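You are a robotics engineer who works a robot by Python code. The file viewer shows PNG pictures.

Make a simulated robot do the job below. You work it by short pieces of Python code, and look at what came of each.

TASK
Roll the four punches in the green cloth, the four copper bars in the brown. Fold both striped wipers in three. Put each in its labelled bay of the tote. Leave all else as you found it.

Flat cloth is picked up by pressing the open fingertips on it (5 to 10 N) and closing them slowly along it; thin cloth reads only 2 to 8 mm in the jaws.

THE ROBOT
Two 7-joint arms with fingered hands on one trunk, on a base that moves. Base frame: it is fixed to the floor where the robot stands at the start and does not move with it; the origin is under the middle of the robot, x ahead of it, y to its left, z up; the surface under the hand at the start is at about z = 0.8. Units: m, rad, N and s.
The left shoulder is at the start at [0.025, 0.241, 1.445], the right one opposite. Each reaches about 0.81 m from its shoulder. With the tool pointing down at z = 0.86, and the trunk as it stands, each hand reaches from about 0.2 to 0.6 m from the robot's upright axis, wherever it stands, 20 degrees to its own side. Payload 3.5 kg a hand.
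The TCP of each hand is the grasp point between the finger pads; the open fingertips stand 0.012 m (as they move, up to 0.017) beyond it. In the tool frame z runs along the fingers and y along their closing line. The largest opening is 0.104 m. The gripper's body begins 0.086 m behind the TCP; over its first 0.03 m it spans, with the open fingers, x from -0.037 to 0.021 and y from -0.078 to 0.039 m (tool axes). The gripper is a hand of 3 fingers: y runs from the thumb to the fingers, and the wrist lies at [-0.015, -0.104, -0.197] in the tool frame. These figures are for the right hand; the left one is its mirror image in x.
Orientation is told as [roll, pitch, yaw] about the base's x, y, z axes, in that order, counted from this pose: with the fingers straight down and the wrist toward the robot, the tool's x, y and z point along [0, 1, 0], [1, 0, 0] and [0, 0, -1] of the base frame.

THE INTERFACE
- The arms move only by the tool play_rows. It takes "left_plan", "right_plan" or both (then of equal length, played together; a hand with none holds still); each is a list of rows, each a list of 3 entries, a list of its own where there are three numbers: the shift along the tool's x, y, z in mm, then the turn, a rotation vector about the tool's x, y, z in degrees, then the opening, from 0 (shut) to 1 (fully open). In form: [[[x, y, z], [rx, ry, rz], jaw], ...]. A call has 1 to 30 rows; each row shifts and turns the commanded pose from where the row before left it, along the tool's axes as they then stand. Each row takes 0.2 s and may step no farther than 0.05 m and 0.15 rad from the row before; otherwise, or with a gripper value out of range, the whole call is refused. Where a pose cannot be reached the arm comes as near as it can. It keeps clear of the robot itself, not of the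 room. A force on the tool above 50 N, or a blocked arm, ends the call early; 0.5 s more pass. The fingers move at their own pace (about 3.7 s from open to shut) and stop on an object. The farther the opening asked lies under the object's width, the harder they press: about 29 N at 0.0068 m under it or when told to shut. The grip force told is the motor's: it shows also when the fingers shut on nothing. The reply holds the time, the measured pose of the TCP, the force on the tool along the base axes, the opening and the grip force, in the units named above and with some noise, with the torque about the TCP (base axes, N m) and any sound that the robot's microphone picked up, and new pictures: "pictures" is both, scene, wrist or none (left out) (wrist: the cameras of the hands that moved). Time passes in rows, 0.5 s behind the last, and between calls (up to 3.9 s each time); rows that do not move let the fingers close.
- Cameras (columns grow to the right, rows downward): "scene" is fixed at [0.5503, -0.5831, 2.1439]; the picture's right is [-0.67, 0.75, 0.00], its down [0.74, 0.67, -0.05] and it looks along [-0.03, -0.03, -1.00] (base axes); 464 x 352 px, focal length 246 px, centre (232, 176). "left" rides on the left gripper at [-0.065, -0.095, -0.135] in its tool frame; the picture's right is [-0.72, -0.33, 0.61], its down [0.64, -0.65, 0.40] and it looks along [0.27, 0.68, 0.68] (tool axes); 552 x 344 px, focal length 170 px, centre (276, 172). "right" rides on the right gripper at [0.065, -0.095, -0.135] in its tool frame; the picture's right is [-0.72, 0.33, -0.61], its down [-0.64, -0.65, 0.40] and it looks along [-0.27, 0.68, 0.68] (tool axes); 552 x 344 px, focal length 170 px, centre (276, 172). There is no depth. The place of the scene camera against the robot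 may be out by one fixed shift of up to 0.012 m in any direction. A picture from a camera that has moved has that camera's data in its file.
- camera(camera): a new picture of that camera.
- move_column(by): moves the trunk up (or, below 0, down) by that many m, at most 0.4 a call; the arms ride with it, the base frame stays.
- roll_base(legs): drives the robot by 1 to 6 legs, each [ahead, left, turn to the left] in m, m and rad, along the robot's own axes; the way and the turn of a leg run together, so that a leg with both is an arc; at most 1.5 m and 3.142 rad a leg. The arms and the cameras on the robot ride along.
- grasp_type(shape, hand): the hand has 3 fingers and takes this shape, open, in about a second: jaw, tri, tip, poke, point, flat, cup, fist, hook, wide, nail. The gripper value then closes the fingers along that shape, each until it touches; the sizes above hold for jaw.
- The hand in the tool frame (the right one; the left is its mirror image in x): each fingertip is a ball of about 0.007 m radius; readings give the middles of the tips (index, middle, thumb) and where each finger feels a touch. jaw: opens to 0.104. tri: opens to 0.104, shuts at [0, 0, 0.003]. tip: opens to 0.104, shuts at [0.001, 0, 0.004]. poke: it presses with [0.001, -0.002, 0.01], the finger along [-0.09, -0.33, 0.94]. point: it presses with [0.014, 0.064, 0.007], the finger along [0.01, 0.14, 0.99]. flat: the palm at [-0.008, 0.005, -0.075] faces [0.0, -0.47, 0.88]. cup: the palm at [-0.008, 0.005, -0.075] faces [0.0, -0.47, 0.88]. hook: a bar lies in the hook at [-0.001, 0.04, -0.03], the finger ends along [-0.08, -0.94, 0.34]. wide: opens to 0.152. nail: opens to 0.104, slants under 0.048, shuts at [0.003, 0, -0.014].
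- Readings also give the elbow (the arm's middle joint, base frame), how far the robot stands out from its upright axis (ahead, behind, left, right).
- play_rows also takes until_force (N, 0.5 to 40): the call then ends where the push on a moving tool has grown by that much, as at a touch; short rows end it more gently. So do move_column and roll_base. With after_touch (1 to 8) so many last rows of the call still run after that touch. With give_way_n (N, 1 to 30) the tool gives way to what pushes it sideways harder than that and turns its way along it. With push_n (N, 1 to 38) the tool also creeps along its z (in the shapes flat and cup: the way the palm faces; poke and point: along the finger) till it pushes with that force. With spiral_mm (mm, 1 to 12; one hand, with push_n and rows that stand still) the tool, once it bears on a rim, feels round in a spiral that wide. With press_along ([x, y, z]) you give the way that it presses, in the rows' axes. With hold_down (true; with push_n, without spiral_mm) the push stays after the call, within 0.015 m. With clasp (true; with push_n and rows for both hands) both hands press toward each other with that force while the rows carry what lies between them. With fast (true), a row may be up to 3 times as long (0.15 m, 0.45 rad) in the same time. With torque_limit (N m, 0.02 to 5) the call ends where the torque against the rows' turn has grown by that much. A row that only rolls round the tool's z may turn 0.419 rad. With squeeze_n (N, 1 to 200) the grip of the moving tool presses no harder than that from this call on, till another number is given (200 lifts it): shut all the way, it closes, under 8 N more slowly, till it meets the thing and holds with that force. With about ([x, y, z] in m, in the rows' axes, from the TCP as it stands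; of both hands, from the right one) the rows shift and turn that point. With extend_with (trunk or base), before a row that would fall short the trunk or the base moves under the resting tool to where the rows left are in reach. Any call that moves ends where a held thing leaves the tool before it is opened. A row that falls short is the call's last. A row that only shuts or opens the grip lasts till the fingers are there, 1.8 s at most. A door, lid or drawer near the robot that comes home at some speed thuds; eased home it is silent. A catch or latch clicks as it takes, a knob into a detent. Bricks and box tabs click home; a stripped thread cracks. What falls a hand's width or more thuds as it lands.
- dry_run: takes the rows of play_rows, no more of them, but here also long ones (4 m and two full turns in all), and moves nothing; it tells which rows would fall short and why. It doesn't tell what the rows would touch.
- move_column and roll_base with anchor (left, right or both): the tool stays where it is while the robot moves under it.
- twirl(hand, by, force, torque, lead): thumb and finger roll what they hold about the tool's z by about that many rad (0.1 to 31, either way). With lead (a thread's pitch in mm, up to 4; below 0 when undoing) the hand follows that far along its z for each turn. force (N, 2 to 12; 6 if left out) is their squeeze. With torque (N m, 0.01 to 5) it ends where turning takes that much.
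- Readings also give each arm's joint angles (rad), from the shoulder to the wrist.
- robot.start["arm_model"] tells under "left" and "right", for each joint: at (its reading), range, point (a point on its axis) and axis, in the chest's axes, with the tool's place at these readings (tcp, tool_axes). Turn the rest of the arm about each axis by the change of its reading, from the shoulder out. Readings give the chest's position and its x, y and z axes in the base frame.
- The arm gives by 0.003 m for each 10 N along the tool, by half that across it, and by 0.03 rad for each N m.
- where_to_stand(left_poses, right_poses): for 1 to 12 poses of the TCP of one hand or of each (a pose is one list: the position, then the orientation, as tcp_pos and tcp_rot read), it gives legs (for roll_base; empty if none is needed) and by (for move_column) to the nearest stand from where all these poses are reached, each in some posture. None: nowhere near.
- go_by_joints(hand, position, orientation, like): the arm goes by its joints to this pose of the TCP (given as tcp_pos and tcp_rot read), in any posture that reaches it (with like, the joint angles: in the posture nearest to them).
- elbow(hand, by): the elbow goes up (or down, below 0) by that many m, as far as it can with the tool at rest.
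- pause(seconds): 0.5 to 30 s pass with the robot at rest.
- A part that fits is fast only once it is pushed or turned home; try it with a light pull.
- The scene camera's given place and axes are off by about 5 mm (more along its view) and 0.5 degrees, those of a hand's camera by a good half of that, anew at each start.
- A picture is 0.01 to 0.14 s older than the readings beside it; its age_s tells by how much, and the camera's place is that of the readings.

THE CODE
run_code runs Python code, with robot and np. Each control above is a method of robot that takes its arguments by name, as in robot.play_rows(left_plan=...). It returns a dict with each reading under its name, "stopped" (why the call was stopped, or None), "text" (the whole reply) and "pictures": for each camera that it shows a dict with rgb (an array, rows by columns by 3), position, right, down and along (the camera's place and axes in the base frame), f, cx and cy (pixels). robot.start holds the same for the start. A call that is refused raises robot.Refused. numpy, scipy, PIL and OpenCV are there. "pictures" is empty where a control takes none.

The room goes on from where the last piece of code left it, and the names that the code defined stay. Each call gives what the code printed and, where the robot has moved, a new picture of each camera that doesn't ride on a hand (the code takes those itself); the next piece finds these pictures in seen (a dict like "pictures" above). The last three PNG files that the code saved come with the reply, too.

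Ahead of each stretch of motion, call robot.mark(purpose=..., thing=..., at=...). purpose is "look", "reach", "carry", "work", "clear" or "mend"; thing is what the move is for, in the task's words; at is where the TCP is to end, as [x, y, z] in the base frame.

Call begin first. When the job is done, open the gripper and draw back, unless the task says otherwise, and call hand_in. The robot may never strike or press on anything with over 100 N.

Request:
begin()

```text
The code runs in /workdir/runs/start0.
clock: 0.0
left_tcp_pos: [0.2819, -0.033, 0.9535]
left_tcp_rot: [0.0, 0.0, 0.0]
left_contact_force: [0.0, 0.0, 0.0]
left_ft_torque: [0.0, 0.0, 0.0]
left_gripper_width: 0.1037
left_grip_force: 0.1
left_shape: jaw
left_fingertips: [[-0.0061, 0.0575, 0.0023], [0.0107, 0.0586, 0.0036], [0.0004, -0.0594, 0.0025]]
left_joint angles: [-0.035, 0.003, -1.0, 1.731, -0.585, -1.347, 1.019]
left_elbow: [0.026, 0.217, 1.143]
right_tcp_pos: [0.3083, -0.4798, 0.9504]
right_tcp_rot: [0.0, 0.002, 0.0]
right_contact_force: [0.0, 0.0, 0.0]
right_ft_torque: [0.0, 0.0, 0.0]
right_gripper_width: 0.1037
right_grip_force: 0.0
right_shape: jaw
right_fingertips: [[0.0062, 0.0583, 0.003], [-0.0112, 0.0586, 0.0045], [0.0001, -0.0588, 0.0023]]
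right_joint angles: [-0.403, 0.527, 0.4, 1.681, 0.848, -0.852, -0.379]
right_elbow: [-0.054, -0.402, 1.201]
trunk travel left (down, up): [-0.539, 0.215]
robot x, y, heading: [-0.0024, -0.0022, 0.0]
stands out: [0.38, 0.24, 0.3, 0.54]
chest position: [0.005, -0.0, 1.445]
chest axes: [[0.9999, 0.0, -0.0139], [0.0, 1.0, 0.0], [0.0139, 0.0, 0.9999]]
at 0 s; pictures: scene
```

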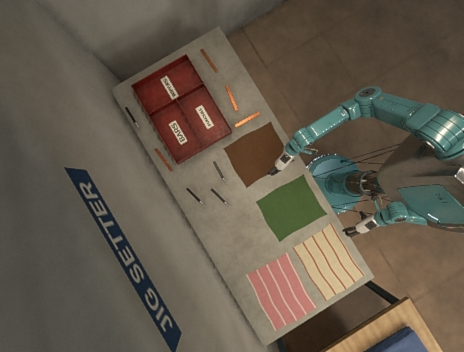

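```python
from PIL import Image
import numpy as np, json
print(robot.start.keys())
print(robot.start['arm_model'])
def save(p,name,s=1,crop=None):
    im=Image.fromarray(np.asarray(p['rgb']).astype(np.uint8))
    if crop: im=im.crop(crop)
    im=im.resize((int(im.width*s),int(im.height*s)),Image.LANCZOS); im.save(name)
sc=robot.camera(camera='scene')
print(sc.keys())
P=sc['pictures']['scene']
print({k:v for k,v in P.items() if k!='rgb'})
save(P,'s0.png',4,(100,10,400,352))
L=robot.camera(camera='left')['pictures']['left']; R=robot.camera(camera='right')['pictures']['right']
save(L,'l0.png',2);save(R,'r0.png',2)
print({k:v for k,v in L.items() if k!='rgb'})
print({k:v for k,v in R.items() if k!='rgb'})
```

```text
dict_keys(['stopped', 'text', 'clock', 'left_tcp_pos', 'left_tcp_rot', 'left_contact_force', 'left_ft_torque', 'left_gripper_width', 'left_grip_force', 'left_shape', 'left_fingertips', 'left_joint angles', 'left_elbow', 'right_tcp_pos', 'right_tcp_rot', 'right_contact_force', 'right_ft_torque', 'right_gripper_width', 'right_grip_force', 'right_shape', 'right_fingertips', 'right_joint angles', 'right_elbow', 'trunk travel left (down, up)', 'robot x, y, heading', 'stands out', 'chest position', 'chest axes', 'pictures', 'arm_model'])
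{'left': {'at': [-0.03543, 0.00279, -0.99938, 1.73137, -0.58416, -1.34757, 1.01875], 'range': [[-1.15192, 2.96706], [-0.40143, 2.56563], [-2.56563, 2.56563], [0.03491, 2.51327], [-2.86234, 2.86234], [-2.00713, 2.00713], [-3.00197, 3.00197]], 'point': [[0.02, 0.1735, 0.0], [0.02, 0.2405, 0.0], [0.0168, 0.2408, -0.0904], [0.0248, 0.2172, -0.302], [0.0743, 0.1394, -0.3181], [0.1764, -0.0179, -0.2919], [0.2101, -0.0179, -0.3353]], 'axis': [[0.0, -1.0, 0.0], [0.9994, 0.0, -0.0355], [0.0355, -0.0027, 0.9994], [-0.8406, -0.5409, 0.0283], [-0.5392, 0.8307, -0.1385], [-0.6729, -0.5238, -0.5223], [-0.6133, 0.0003, 0.7899]], 'slides': [False, False, False, False, False, False, False], 'tcp': [0.2837, -0.033, -0.4876], 'tool_axes': [[0.0008, 1.0, 0.0003], [0.9999, -0.0008, 0.0144], [0.0144, 0.0002, -0.9999]]}, 'right': {'at': [-0.40387, 0.52622, 0.39951, 1.68128, 0.84858, -0.85137, -0.37926], 'range': [[-1.15192, 2.96706], [-0.40143, 2.56563], [-2.56563, 2.56563], [0.03491, 2.51327], [-2.86234, 2.86234], [-2.00713, 2.00713], [-3.00197, 3.00197]], 'point': [[0.02, -0.1735, 0.0], [0.02, -0.2405, 0.0], [-0.0107, -0.286, -0.0719], [-0.0559, -0.4017, -0.2451], [0.0224, -0.4419, -0.2767], [0.2034, -0.4948, -0.2944], [0.237, -0.4948, -0.3379]], 'axis': [[0.0, -1.0, 0.0], [-0.9196, 0.0, 0.3929], [-0.3398, -0.5023, -0.7951], [-0.1759, -0.7966, 0.5784], [0.9557, -0.279, -0.0936], [-0.2933, -0.929, -0.2258], [0.6117, -0.0009, -0.7911]], 'slides': [False, False, False, False, False, False, False], 'tcp': [0.3103, -0.4799, -0.4903], 'tool_axes': [[0.0004, 1.0, -0.0007], [0.9999, -0.0004, 0.0125], [0.0125, -0.0008, -0.9999]]}}
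dict_keys(['stopped', 'text', 'taken', 'pictures'])
{'position': array([ 0.5503, -0.5831,  2.1439]), 'right': array([-0.6661,  0.7458,  0.    ]), 'down': array([ 0.745 ,  0.6654, -0.0461]), 'along': array([-0.0344, -0.0307, -0.9989]), 'f': 246.1, 'cx': 232.0, 'cy': 176.0, 'age_s': 0.117}
{'position': array([ 0.1871, -0.0966,  1.0877]), 'right': array([-0.3269, -0.7197, -0.6124]), 'down': array([-0.6513,  0.6412, -0.4058]), 'along': array([ 0.6848,  0.2662, -0.6784]), 'f': 170.5, 'cx': 276.0, 'cy': 172.0, 'age_s': 0.032}
{'position': array([ 0.2142, -0.4148,  1.0858]), 'right': array([ 0.326 , -0.7179,  0.6151]), 'down': array([-0.6541, -0.6411, -0.4015]), 'along': array([ 0.6826, -0.2715, -0.6785]), 'f': 170.5, 'cx': 276.0, 'cy': 172.0, 'age_s': 0.04}
at 0 s; pictures: s0.png, l0.png, r0.png
```

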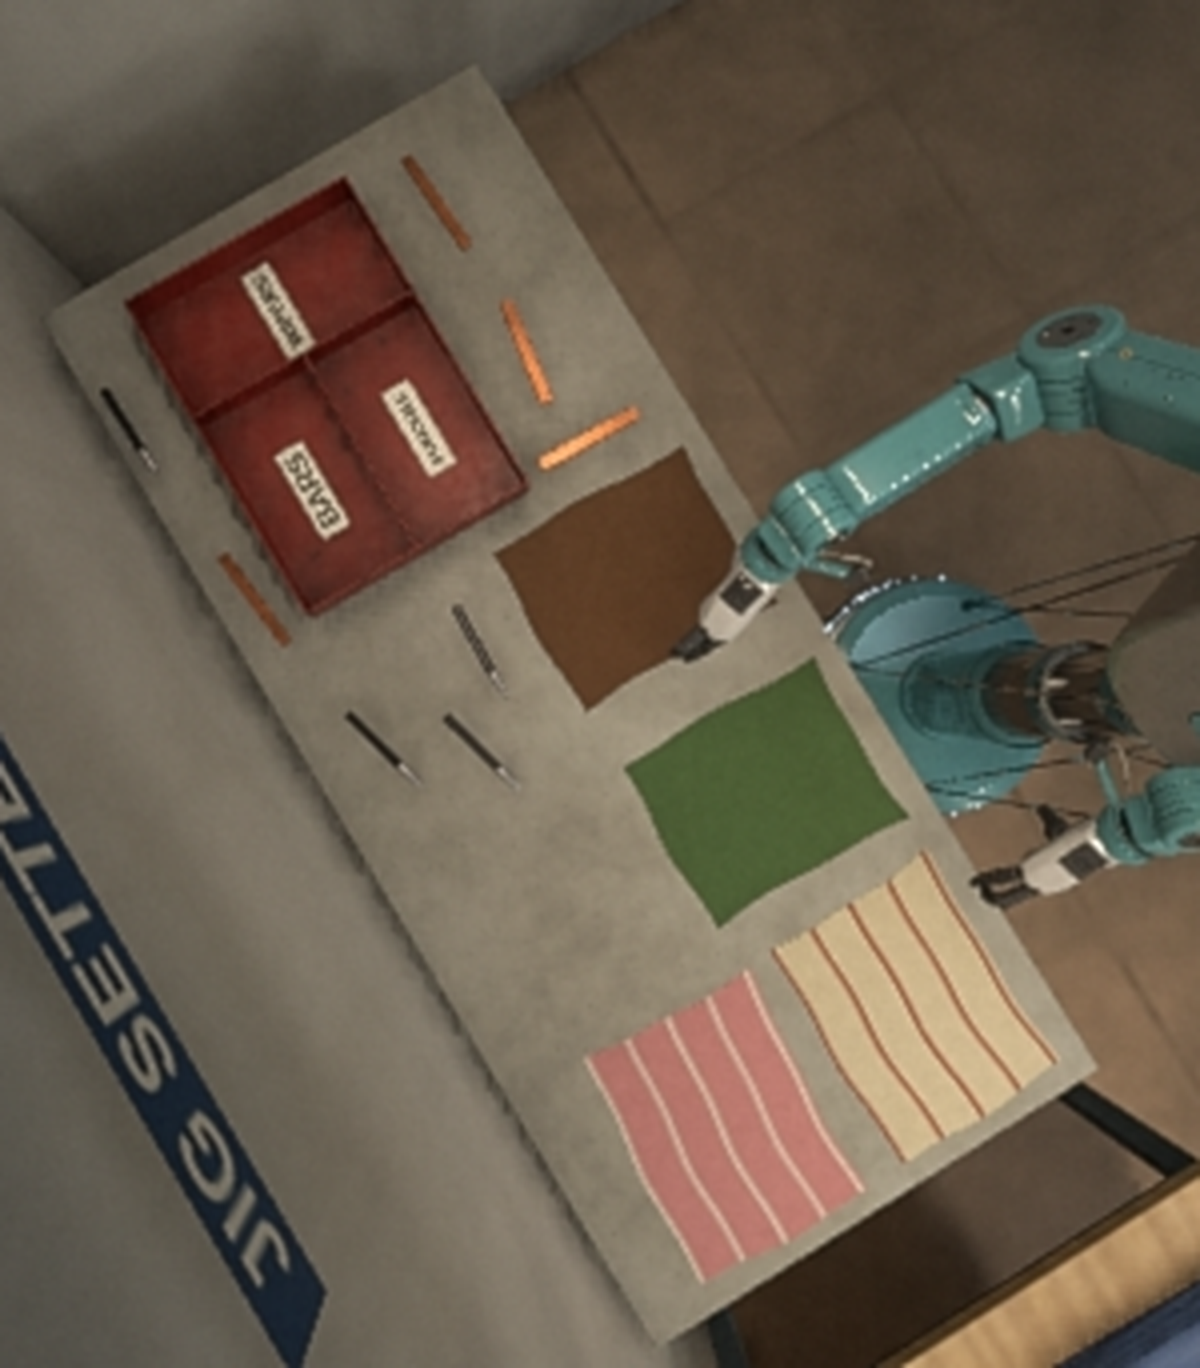

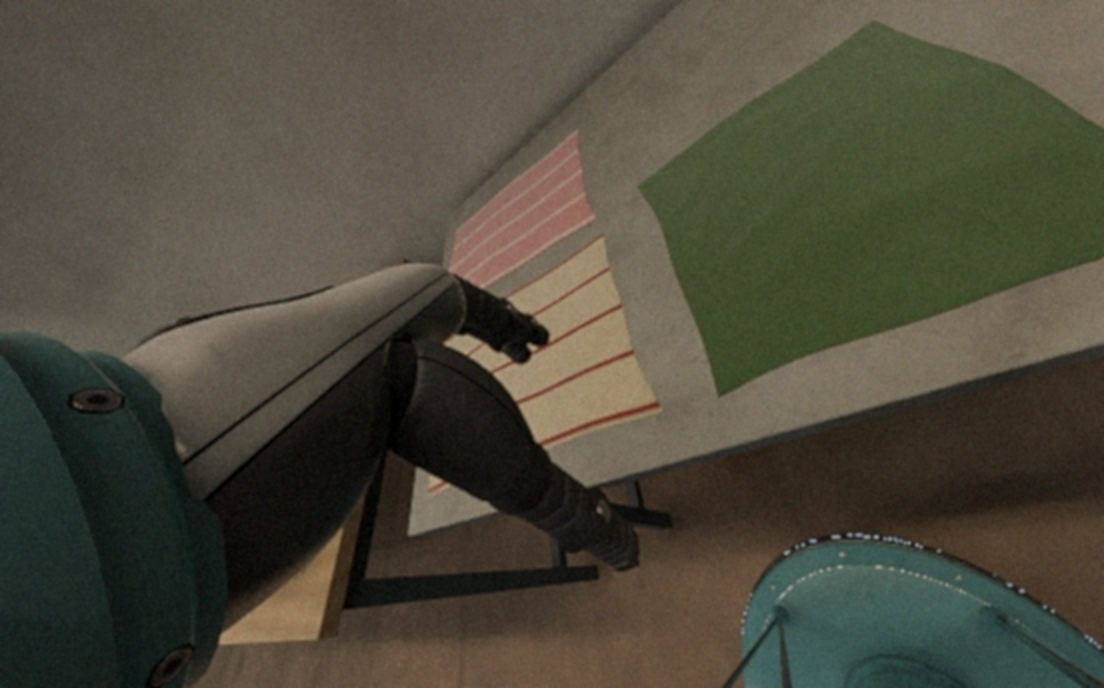

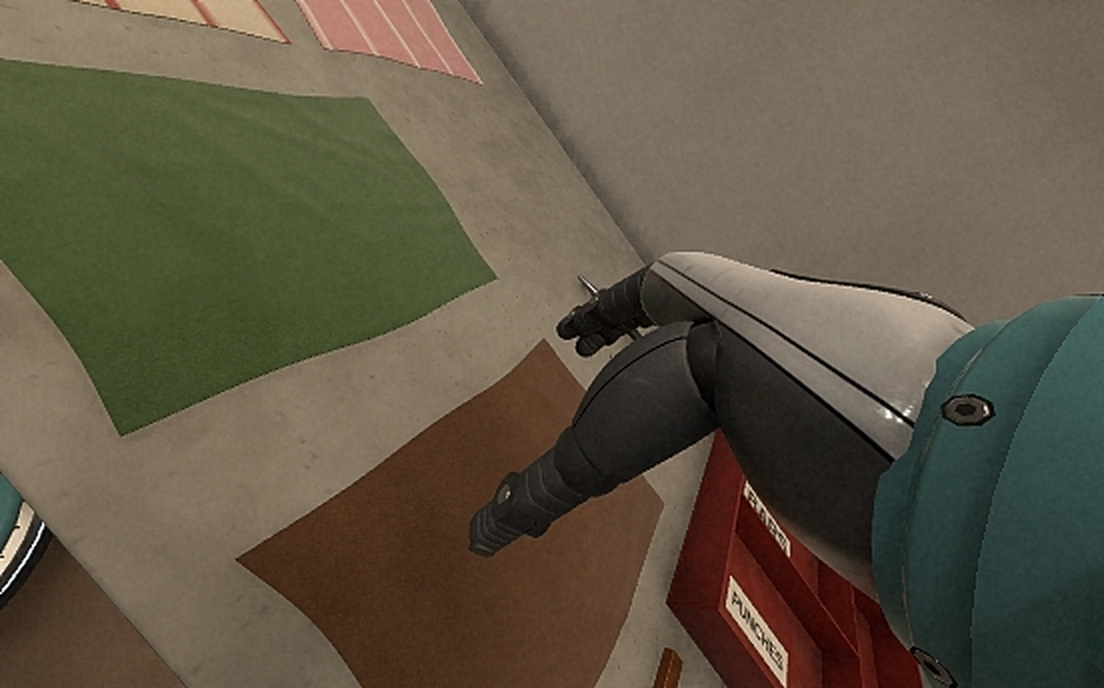

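```python
import cv2
from PIL import ImageDraw
def proj(p,X):
    X=np.asarray(X,float); d=X-np.asarray(p['position'])
    z=d@np.asarray(p['along'])
    return np.stack([p['cx']+p['f']*(d@np.asarray(p['right']))/z, p['cy']+p['f']*(d@np.asarray(p['down']))/z],-1), z
def ray(p,u,v):
    return np.asarray(p['along'])+np.asarray(p['right'])*(u-p['cx'])/p['f']+np.asarray(p['down'])*(v-p['cy'])/p['f']
def unproj(p,u,v,z=0.8):
    d=ray(p,u,v); o=np.asarray(p['position']); return o+d*(z-o[2])/d[2]
def topdown(p,xr,yr,z=0.8,res=0.001,name=None,grid=0.05,gain=1.0):
    # image: up = +x, left = +y
    xs=np.arange(xr[1],xr[0],-res); ys=np.arange(yr[1],yr[0],-res)
    X,Y=np.meshgrid(xs,ys,indexing='ij')
    uv,zz=proj(p,np.stack([X,Y,np.full_like(X,z)],-1))
    uv[zz<0.01]=-100
    im=cv2.remap(np.asarray(p['rgb']).astype(np.float32),(uv[...,0]-0.5).astype(np.float32),(uv[...,1]-0.5).astype(np.float32),cv2.INTER_CUBIC)
    im=np.clip(im*gain,0,255).astype(np.uint8)
    I=Image.fromarray(im)
    if grid:
        d=ImageDraw.Draw(I,'RGBA')
        for x in np.arange(np.ceil(xr[0]/grid)*grid,xr[1],grid):
            r=(xr[1]-x)/res; d.line([(0,r),(I.width,r)],fill=(0,255,255,60)); d.text((2,r),f'{x:.2f}',fill=(255,255,0,255))
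        for y in np.arange(np.ceil(yr[0]/grid)*grid,yr[1],grid):
            c=(yr[1]-y)/res; d.line([(c,0),(c,I.height)],fill=(0,255,255,60)); d.text((c+1,2),f'{y:.2f}',fill=(255,255,0,255))
    if name: I.save(name)
    return im
def avg(cam,n=8):
    ps=[robot.camera(camera=cam)['pictures'][cam] for i in range(n)]
    p=dict(ps[-1]); p['rgb']=np.mean([np.asarray(q['rgb']).astype(np.float32) for q in ps],0); return p
S0=avg('scene',12); L0=avg('left',6); R0=avg('right',4)
topdown(S0,(0.15,1.05),(-1.35,0.45),name='t0.png',res=0.0011,gain=1.3)
topdown(L0,(0.15,1.05),(-1.0,0.45),name='t1.png',res=0.0011,gain=1.3)
topdown(R0,(0.15,1.05),(-1.0,0.45),name='t2.png',res=0.0011,gain=1.3)
print(robot.pause.__doc__)
```

```text
None
at 0 s; pictures: t0.png, t1.png, t2.png
```

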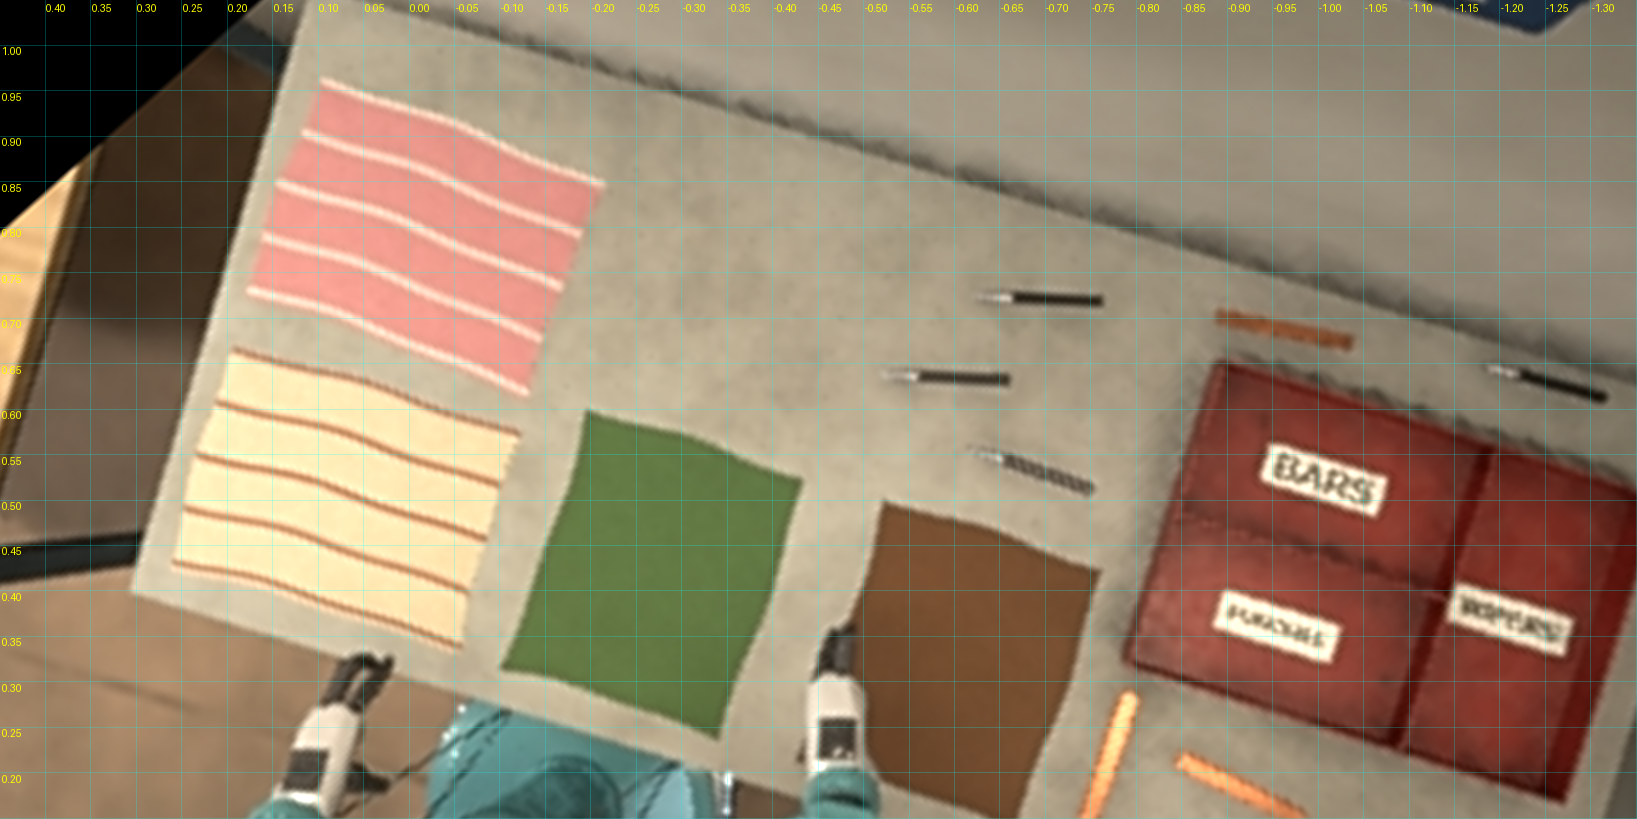

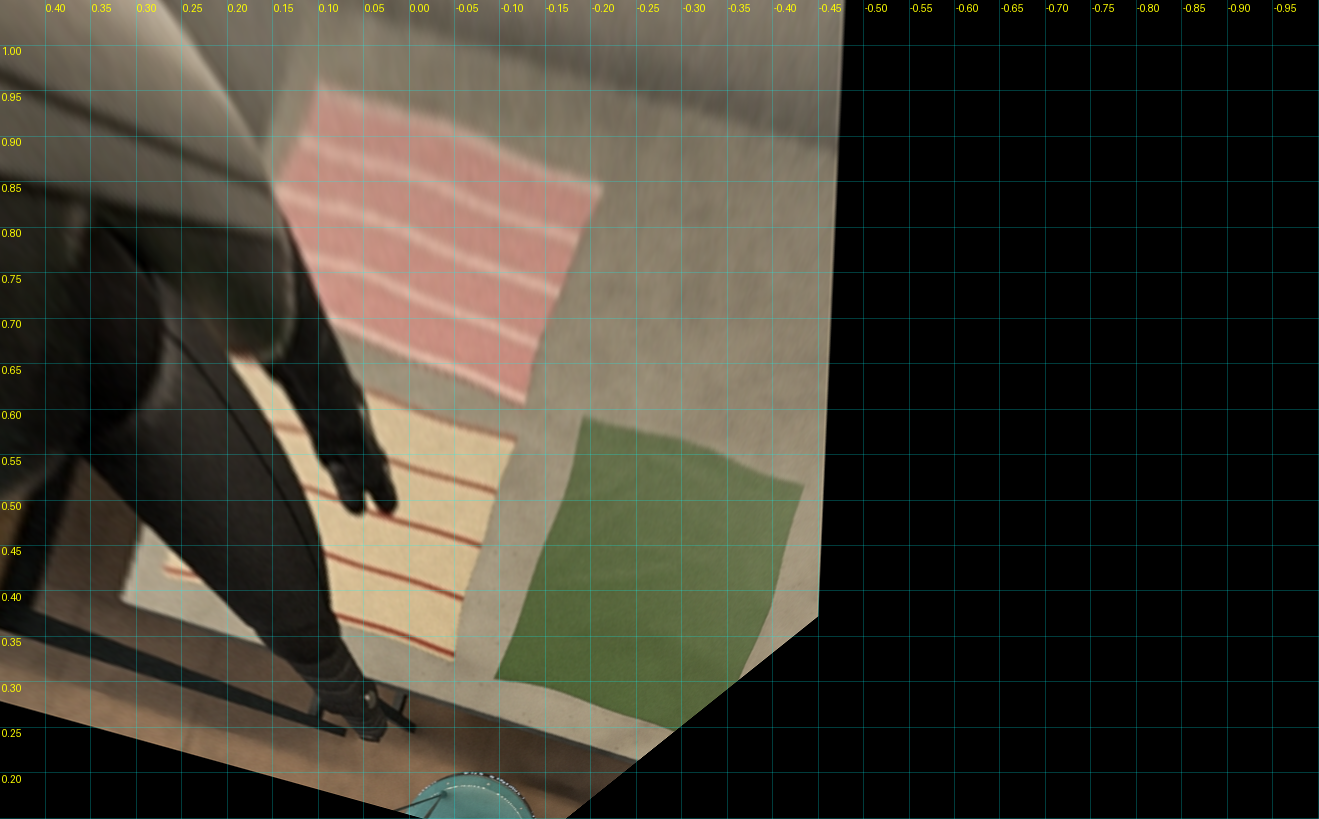

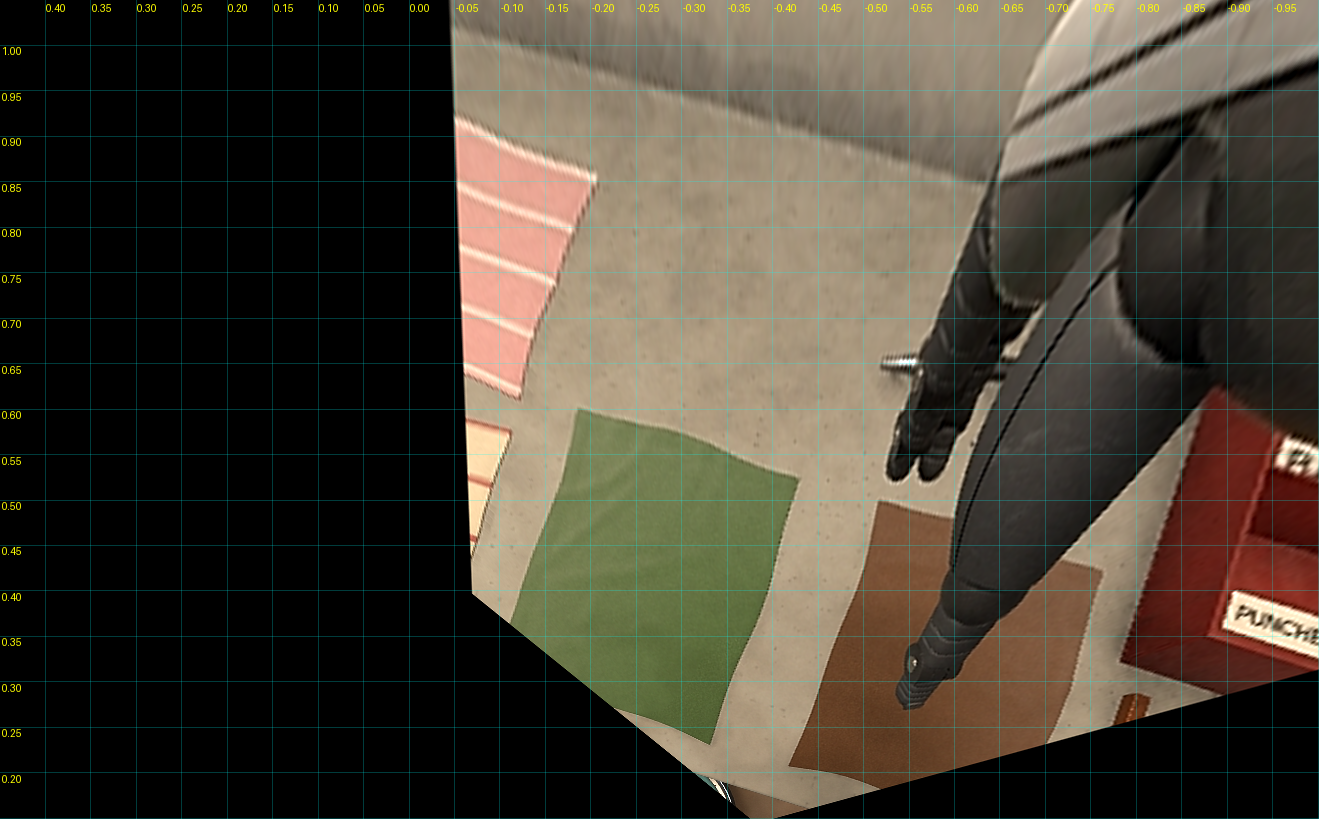

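```python
TH=np.radians(-16.0)
U=np.array([np.cos(TH),np.sin(TH),0]); V=np.array([-np.sin(TH),np.cos(TH),0]); Z=np.array([0,0,1.0])
def W(u,v,z=0.8): return u*U+v*V+z*Z
def T(p): p=np.asarray(p,float); return np.array([p@U,p@V,p[2]])
def tview(p,ur,vr,z=0.8,res=0.001,name=None,grid=0.05,gain=1.0,marks=None):
    us=np.arange(ur[1],ur[0],-res); vs=np.arange(vr[1],vr[0],-res)
    A,B=np.meshgrid(us,vs,indexing='ij')
    X=A[...,None]*U+B[...,None]*V+z*Z
    uv,zz=proj(p,X); uv[zz<0.01]=-100
    im=cv2.remap(np.asarray(p['rgb']).astype(np.float32),(uv[...,0]-0.5).astype(np.float32),(uv[...,1]-0.5).astype(np.float32),cv2.INTER_CUBIC)
    im=np.clip(im*gain,0,255).astype(np.uint8)
    I=Image.fromarray(im)
    d=ImageDraw.Draw(I,'RGBA')
    if grid:
        for x in np.arange(np.ceil(ur[0]/grid)*grid,ur[1],grid):
            r=(ur[1]-x)/res; d.line([(0,r),(I.width,r)],fill=(0,255,255,50)); d.text((2,r),f'{x:.2f}',fill=(255,255,0,255))
        for y in np.arange(np.ceil(vr[0]/grid)*grid,vr[1],grid):
            c=(vr[1]-y)/res; d.line([(c,0),(c,I.height)],fill=(0,255,255,50)); d.text((c+1,2),f'{y:.2f}',fill=(255,255,0,255))
    if marks is not None:
        for m in marks:
            r=(ur[1]-m[0])/res;c=(vr[1]-m[1])/res; d.line([(c-5,r),(c+5,r)],fill=(255,0,255,255)); d.line([(c,r-5),(c,r+5)],fill=(255,0,255,255))
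    if name: I.save(name)
    return im
tview(S0,(0.15,1.05),(-1.4,0.5),name='t0.png',res=0.0011,gain=1.3)
tview(S0,(0.25,1.05),(-1.35,-0.35),name='t1.png',res=0.0007,gain=1.5)
save(S0,'s0.png',3,None)
```

```text
at 0 s; pictures: t0.png, t1.png, s0.png
```

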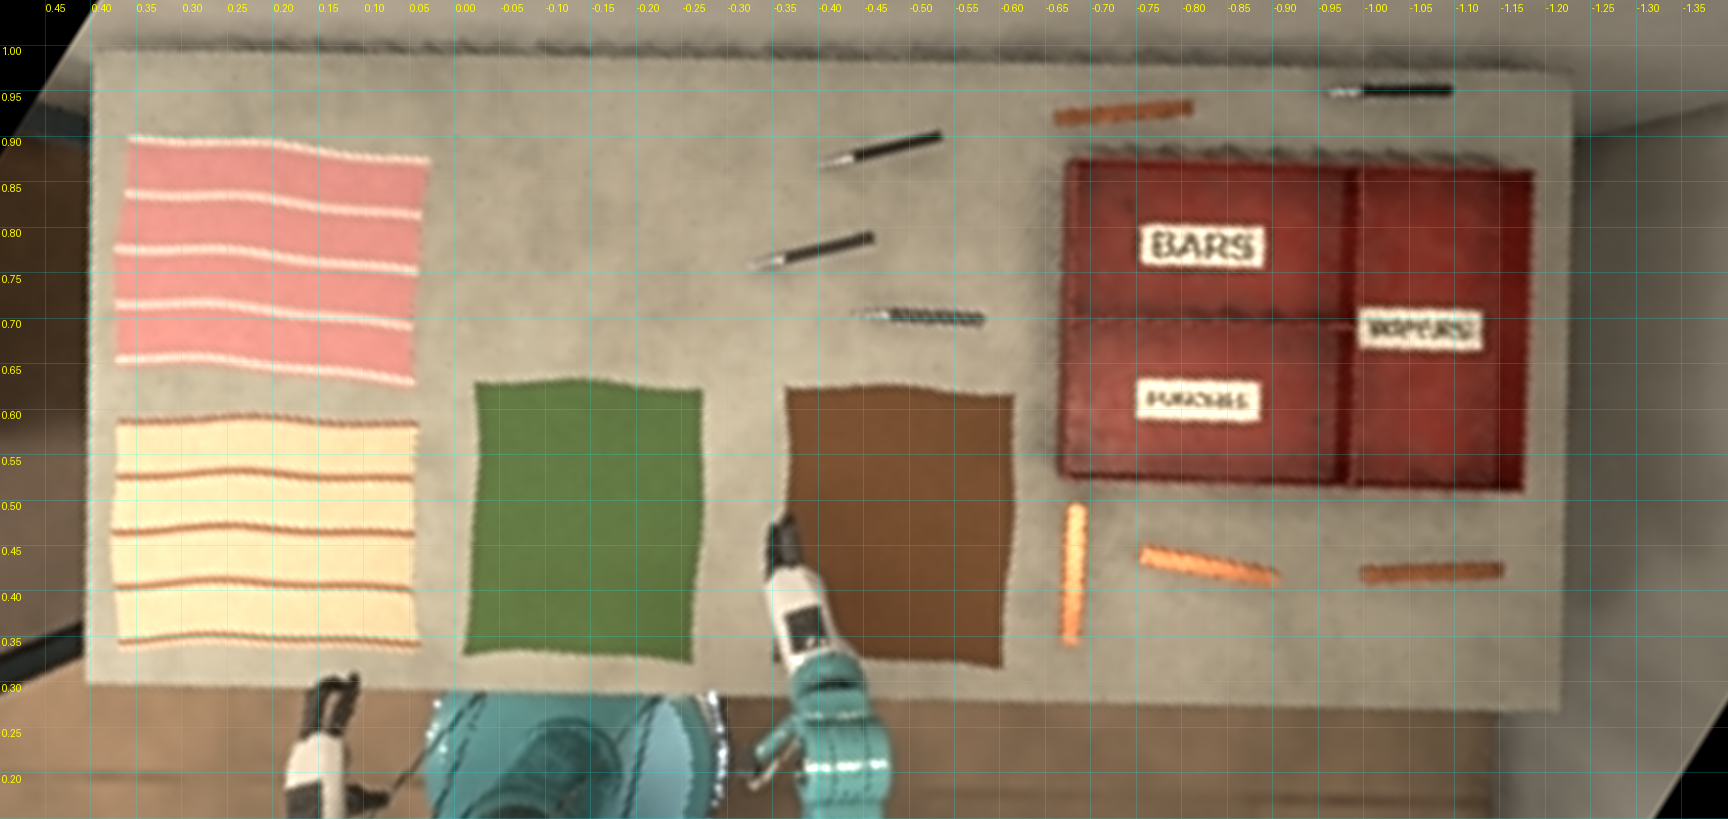

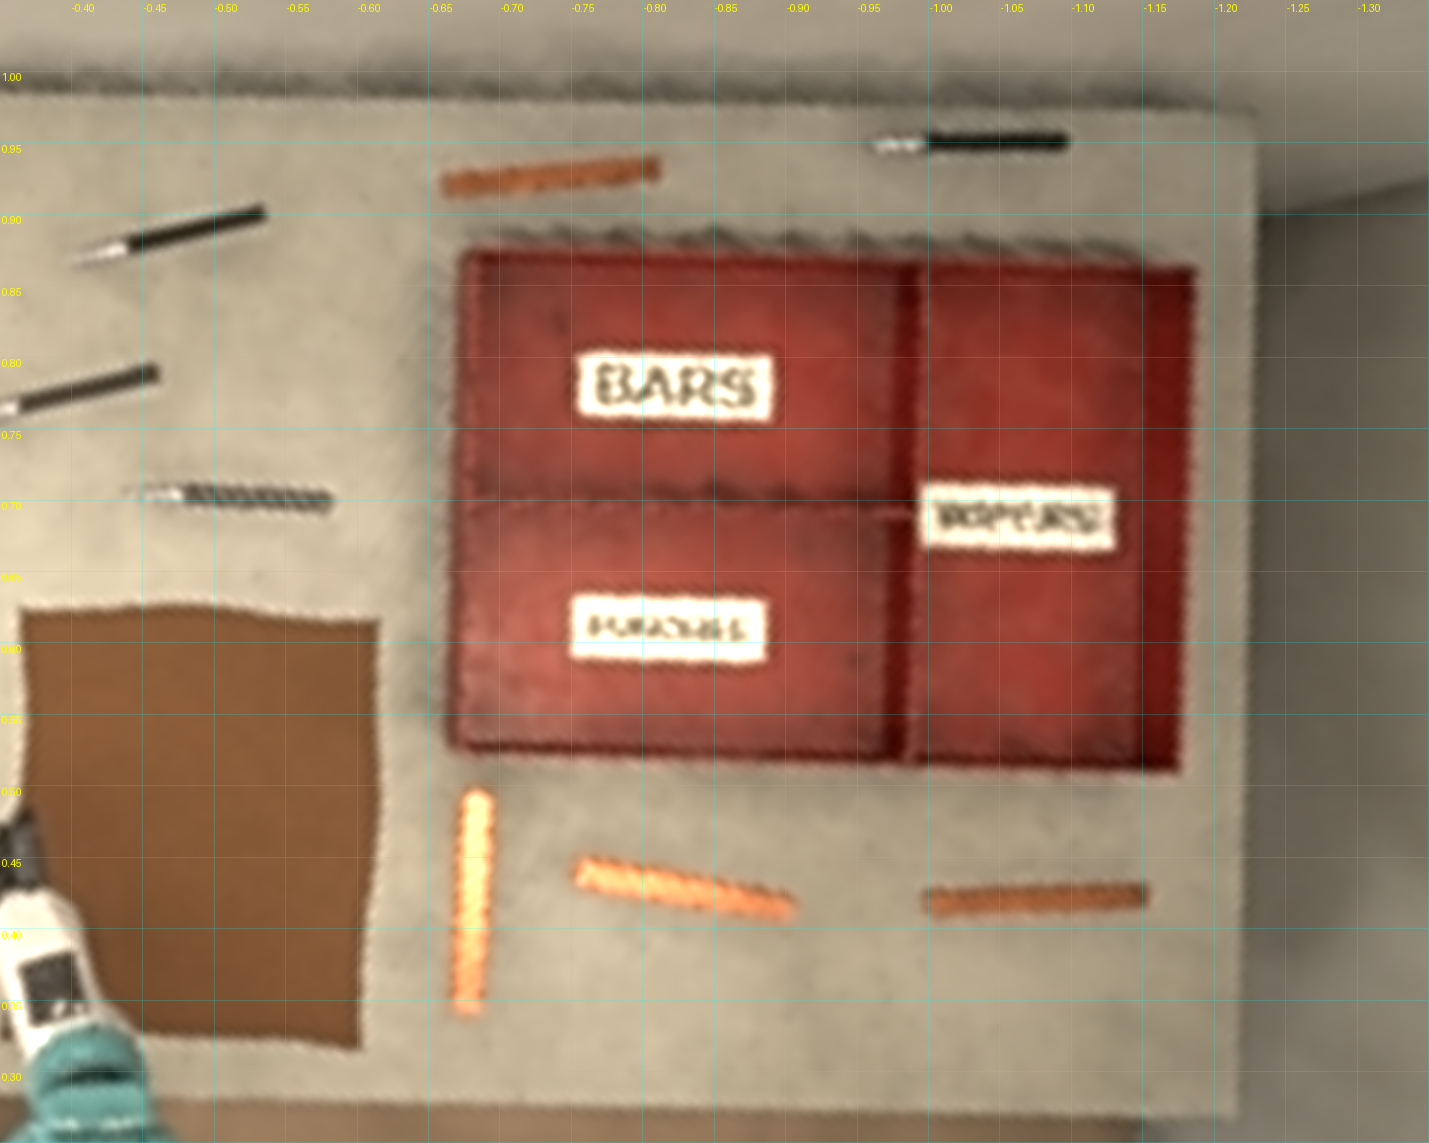

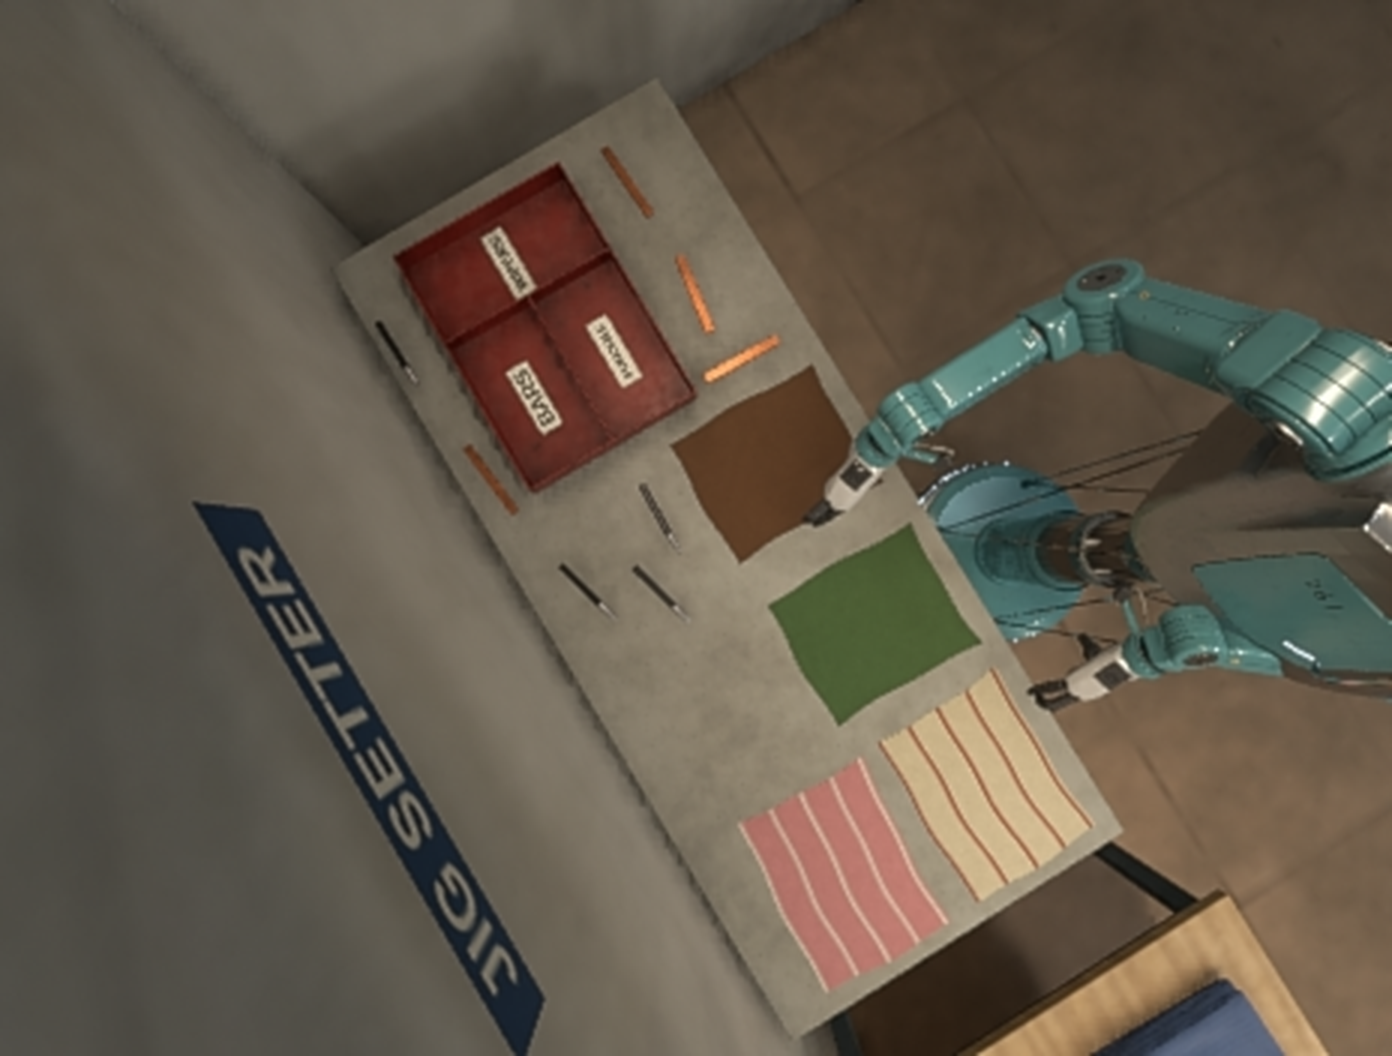

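```python
TH=np.radians(-17.1)
U=np.array([np.cos(TH),np.sin(TH),0]); V=np.array([-np.sin(TH),np.cos(TH),0])
R0=avg('right',10)
def savef(p,name,s=1,crop=None,gain=1.0):
    a=np.clip(np.asarray(p['rgb'])*gain,0,255).astype(np.uint8)
    im=Image.fromarray(a)
    if crop: im=im.crop(crop)
    im=im.resize((int(im.width*s),int(im.height*s)),Image.BICUBIC); im.save(name)
savef(R0,'a.png',8,(300,200,450,344),1.6)
savef(R0,'b.png',12,(270,120,340,185),1.6)
tview(S0,(0.25,1.05),(-1.3,0.45),name='t0.png',res=0.001,gain=1.3)
for nm,(u,v) in dict(p1=(0.95,-1.04),b1=(0.93,-0.73),p2=(0.89,-0.47),p3=(0.78,-0.39),p4=(0.70,-0.52),b4=(0.42,-1.07),pink=(0.85,0.2)).items():
    for hand in ('right','left'):
        for pitch in (0,-0.4):
            pose=list(W(u,v,0.81))+[0,pitch,TH]
            r=robot.where_to_stand(**{hand+'_poses':[pose]})
            print(nm,hand,pitch,r['text'][:300].replace('\n',' | '))
```

```text
p1 right 0 legs: [[-0.075, -0.825, 0.0], [0.0, 0.0, 0.524]] | by: -0.3
p1 right -0.4 legs: [[-0.075, -0.825, 0.0], [0.0, 0.0, 0.262]] | by: -0.3
p1 left 0 legs: [[-0.075, -0.825, 0.0], [0.0, 0.0, -1.571]] | by: -0.3
p1 left -0.4 legs: [[-0.075, -0.825, 0.0], [0.0, 0.0, -1.571]] | by: -0.3
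b1 right 0 legs: [[0.0, -0.6, 0.0], [0.0, 0.0, 0.262]] | by: -0.3
b1 right -0.4 legs: [[0.0, -0.525, 0.0], [0.0, 0.0, 0.262]] | by: -0.3
b1 left 0 legs: [[0.0, -0.6, 0.0], [0.0, 0.0, -1.571]] | by: -0.3
b1 left -0.4 legs: [[0.0, -0.6, 0.0], [0.0, 0.0, -1.047]] | by: -0.3
p2 right 0 legs: [[0.075, -0.3, 0.0], [0.0, 0.0, 0.262]] | by: -0.3
p2 right -0.4 legs: [[0.15, -0.15, 0.0]] | by: -0.3
p2 left 0 legs: [[0.075, -0.375, 0.0], [0.0, 0.0, -1.047]] | by: -0.3
p2 left -0.4 legs: [[0.075, -0.375, 0.0], [0.0, 0.0, -1.047]] | by: -0.3
p3 right 0 legs: [[0.15, -0.075, 0.0]] | by: -0.3
p3 right -0.4 legs: [] | by: -0.5
p3 left 0 legs: [[0.075, -0.45, 0.0], [0.0, 0.0, -0.262]] | by: -0.3
p3 left -0.4 legs: [[0.075, -0.45, 0.0], [0.0, 0.0, -0.262]] | by: -0.3
p4 right 0 legs: [[0.075, -0.075, 0.0]] | by: -0.3
p4 right -0.4 legs: [] | by: -0.5
p4 left 0 legs: [[0.0, -0.6, 0.0]] | by: -0.3
p4 left -0.4 legs: [[0.075, -0.45, 0.0], [0.0, 0.0, -0.262]] | by: -0.3
b4 right 0 legs: [[-0.075, -0.45, 0.0]] | by: -0.3
b4 right -0.4 legs: [[-0.15, -0.45, 0.0]] | by: -0.3
b4 left 0 legs: [[-0.225, -0.975, 0.0]] | by: -0.2
b4 left -0.4 legs: [[-0.225, -0.975, 0.0]] | by: -0.2
pink right 0 legs: [[0.15, 0.0, 0.0], [0.0, 0.0, 0.524]] | by: -0.3
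pink right -0.4 legs: [[0.075, 0.075, 0.0], [0.0, 0.0, 0.262]] | by: -0.4
pink left 0 legs: [[0.15, -0.075, 0.0], [0.0, 0.0, -0.524]] | by: -0.3
pink left -0.4 legs: [[0.0, 0.0, -0.524]] | by: -0.5
at 0 s; pictures: scene, a.png, b.png, t0.png
```

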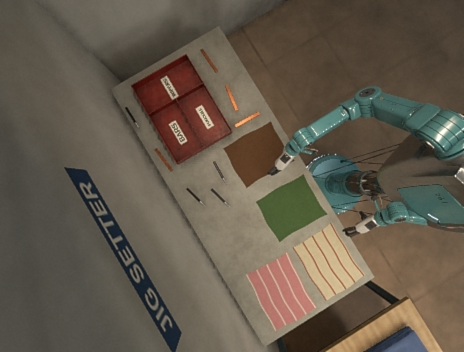

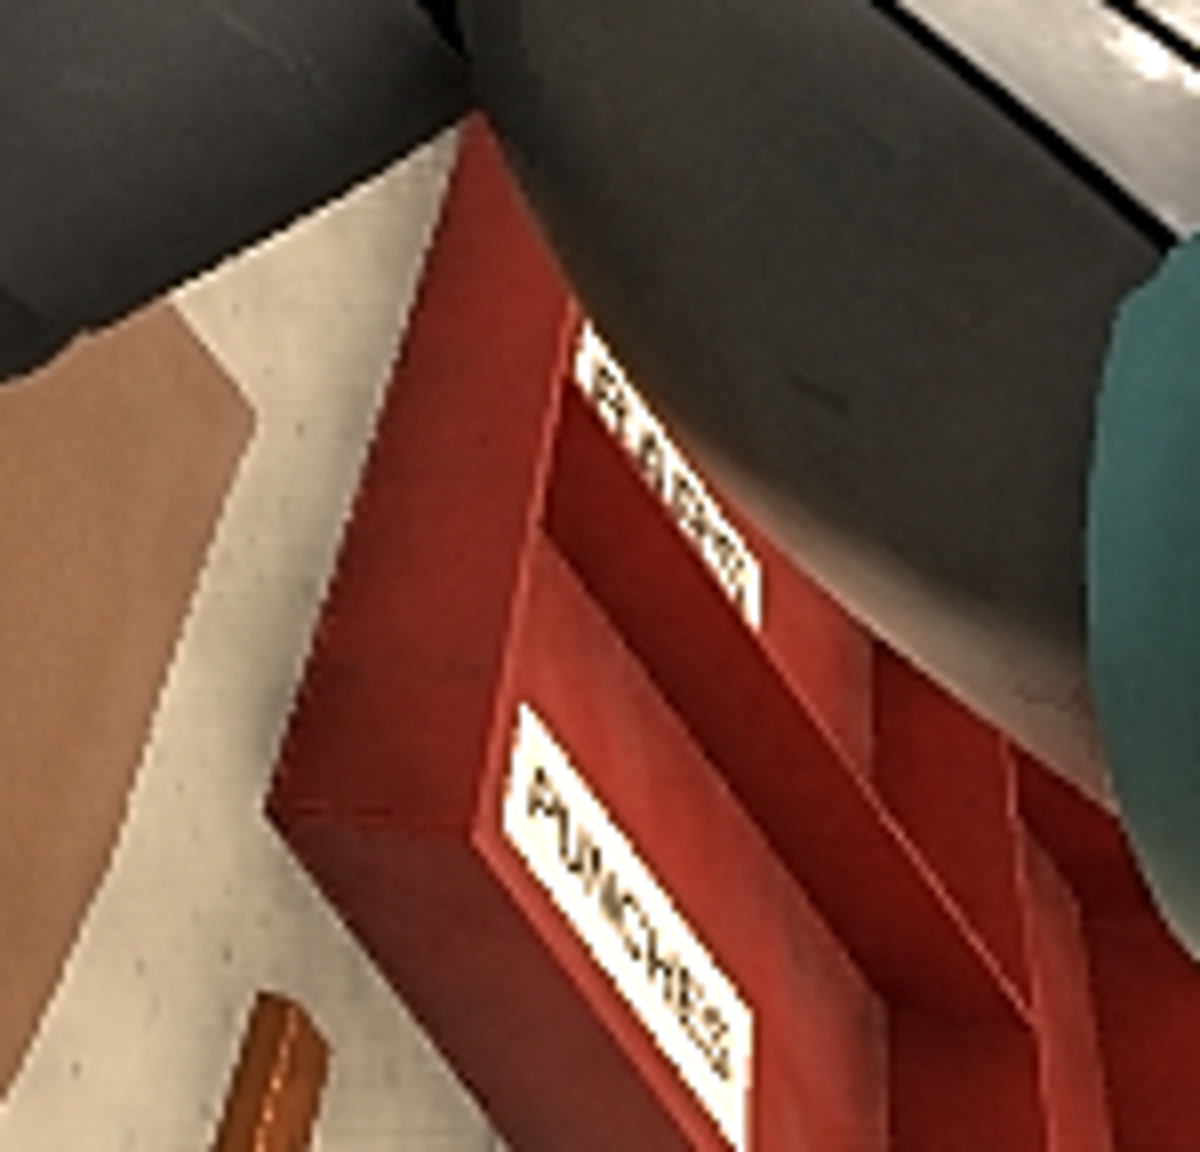

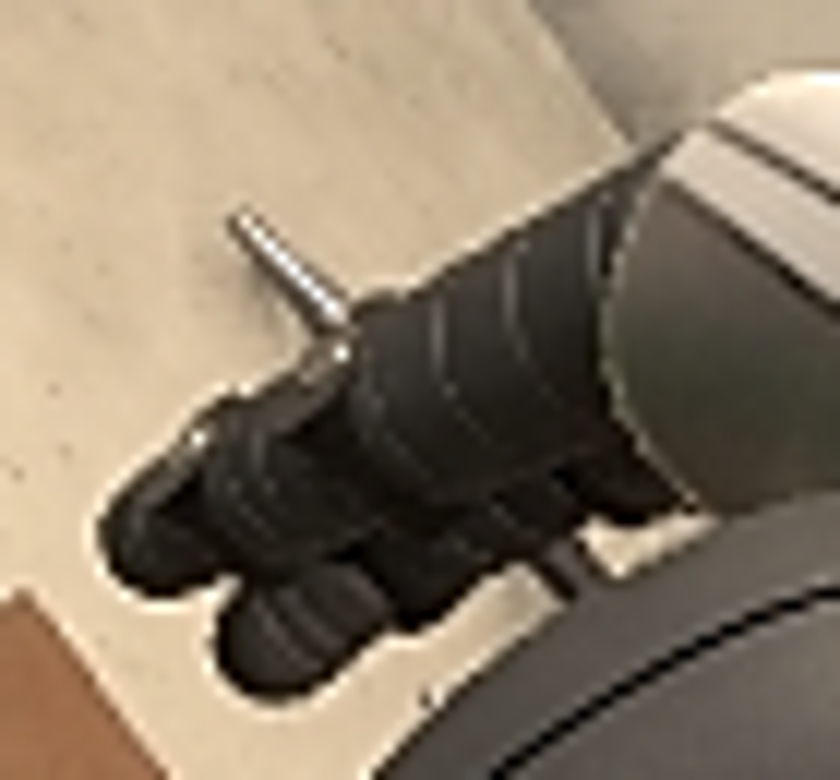

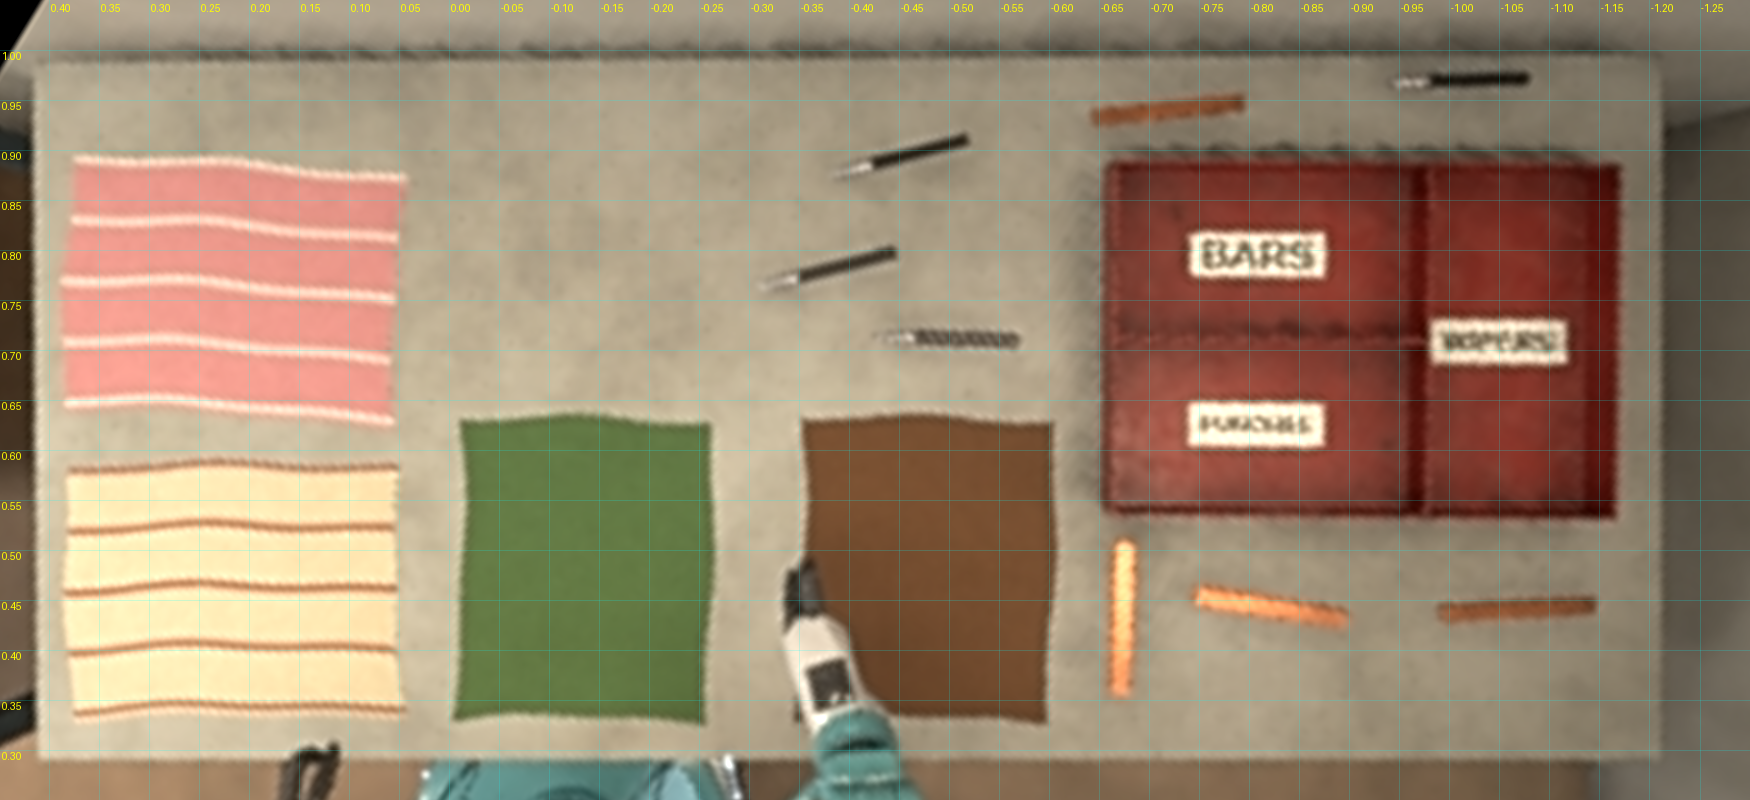

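```python
savef(S0,'a.png',5,(60,0,320,130),2.5)
savef(S0,'b.png',5,(230,180,464,352),2.0)
for (a,b) in [(690,105),(860,0),(760,62)]:
    print('floor/right wall',T(unproj(S0,a/3,b/3,0)))
print(T(S0['position']))
for (a,b) in [(360,240),(100,0)]:
    for z in (0.4,0.6,0.8,1.0,1.2): print('corner',z,T(unproj(S0,a/3,b/3,z)))
def tri(pairs):
    A=np.zeros((3,3));b=np.zeros(3)
    for p,(u,v) in pairs:
        d=ray(p,u,v); d/=np.linalg.norm(d); M=np.eye(3)-np.outer(d,d); A+=M; b+=M@np.asarray(p['position'])
    X=np.linalg.solve(A,b)
    return X,[np.round(proj(p,X)[0]-np.array(uv),2) for p,uv in pairs]
# tote near-left corner: bottom and top in right camera
print(T(unproj(R0,300+267/8,200+805/8,0.8)))
b=unproj(R0,300+267/8,200+805/8,0.8)
for h in (0.05,0.06,0.07,0.08): print(h,(proj(R0,b+[0,0,h])[0]-[300,200])*8)
```

```text
floor/right wall [ 0.00791487 -1.57174406  0.        ]
floor/right wall [-0.59721758 -1.5854239   0.        ]
floor/right wall [-0.23988838 -1.57673423  0.        ]
[ 0.69742781 -0.39551252  2.1439    ]
corner 0.4 [ 0.98942734 -1.47691282  0.4       ]
corner 0.6 [ 0.95593924 -1.35289192  0.6       ]
corner 0.8 [ 0.92245113 -1.22887101  0.8       ]
corner 1.0 [ 0.88896303 -1.1048501   1.        ]
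corner 1.2 [ 0.85547492 -0.98082919  1.2       ]
corner 0.4 [ 1.23508943 -2.32418984  0.4       ]
corner 0.6 [ 1.17342745 -2.10299856  0.6       ]
corner 0.8 [ 1.11176547 -1.88180729  0.8       ]
corner 1.0 [ 1.05010349 -1.66061601  1.        ]
corner 1.2 [ 0.98844152 -1.43942474  1.2       ]
[ 0.5402788  -0.65263717  0.8       ]
0.05 [438.80353201 827.48423557]
0.06 [477.38882557 832.5331075 ]
0.07 [517.60234973 837.79503283]
0.08 [559.54938855 843.28378793]
at 0 s; pictures: a.png, b.png
```

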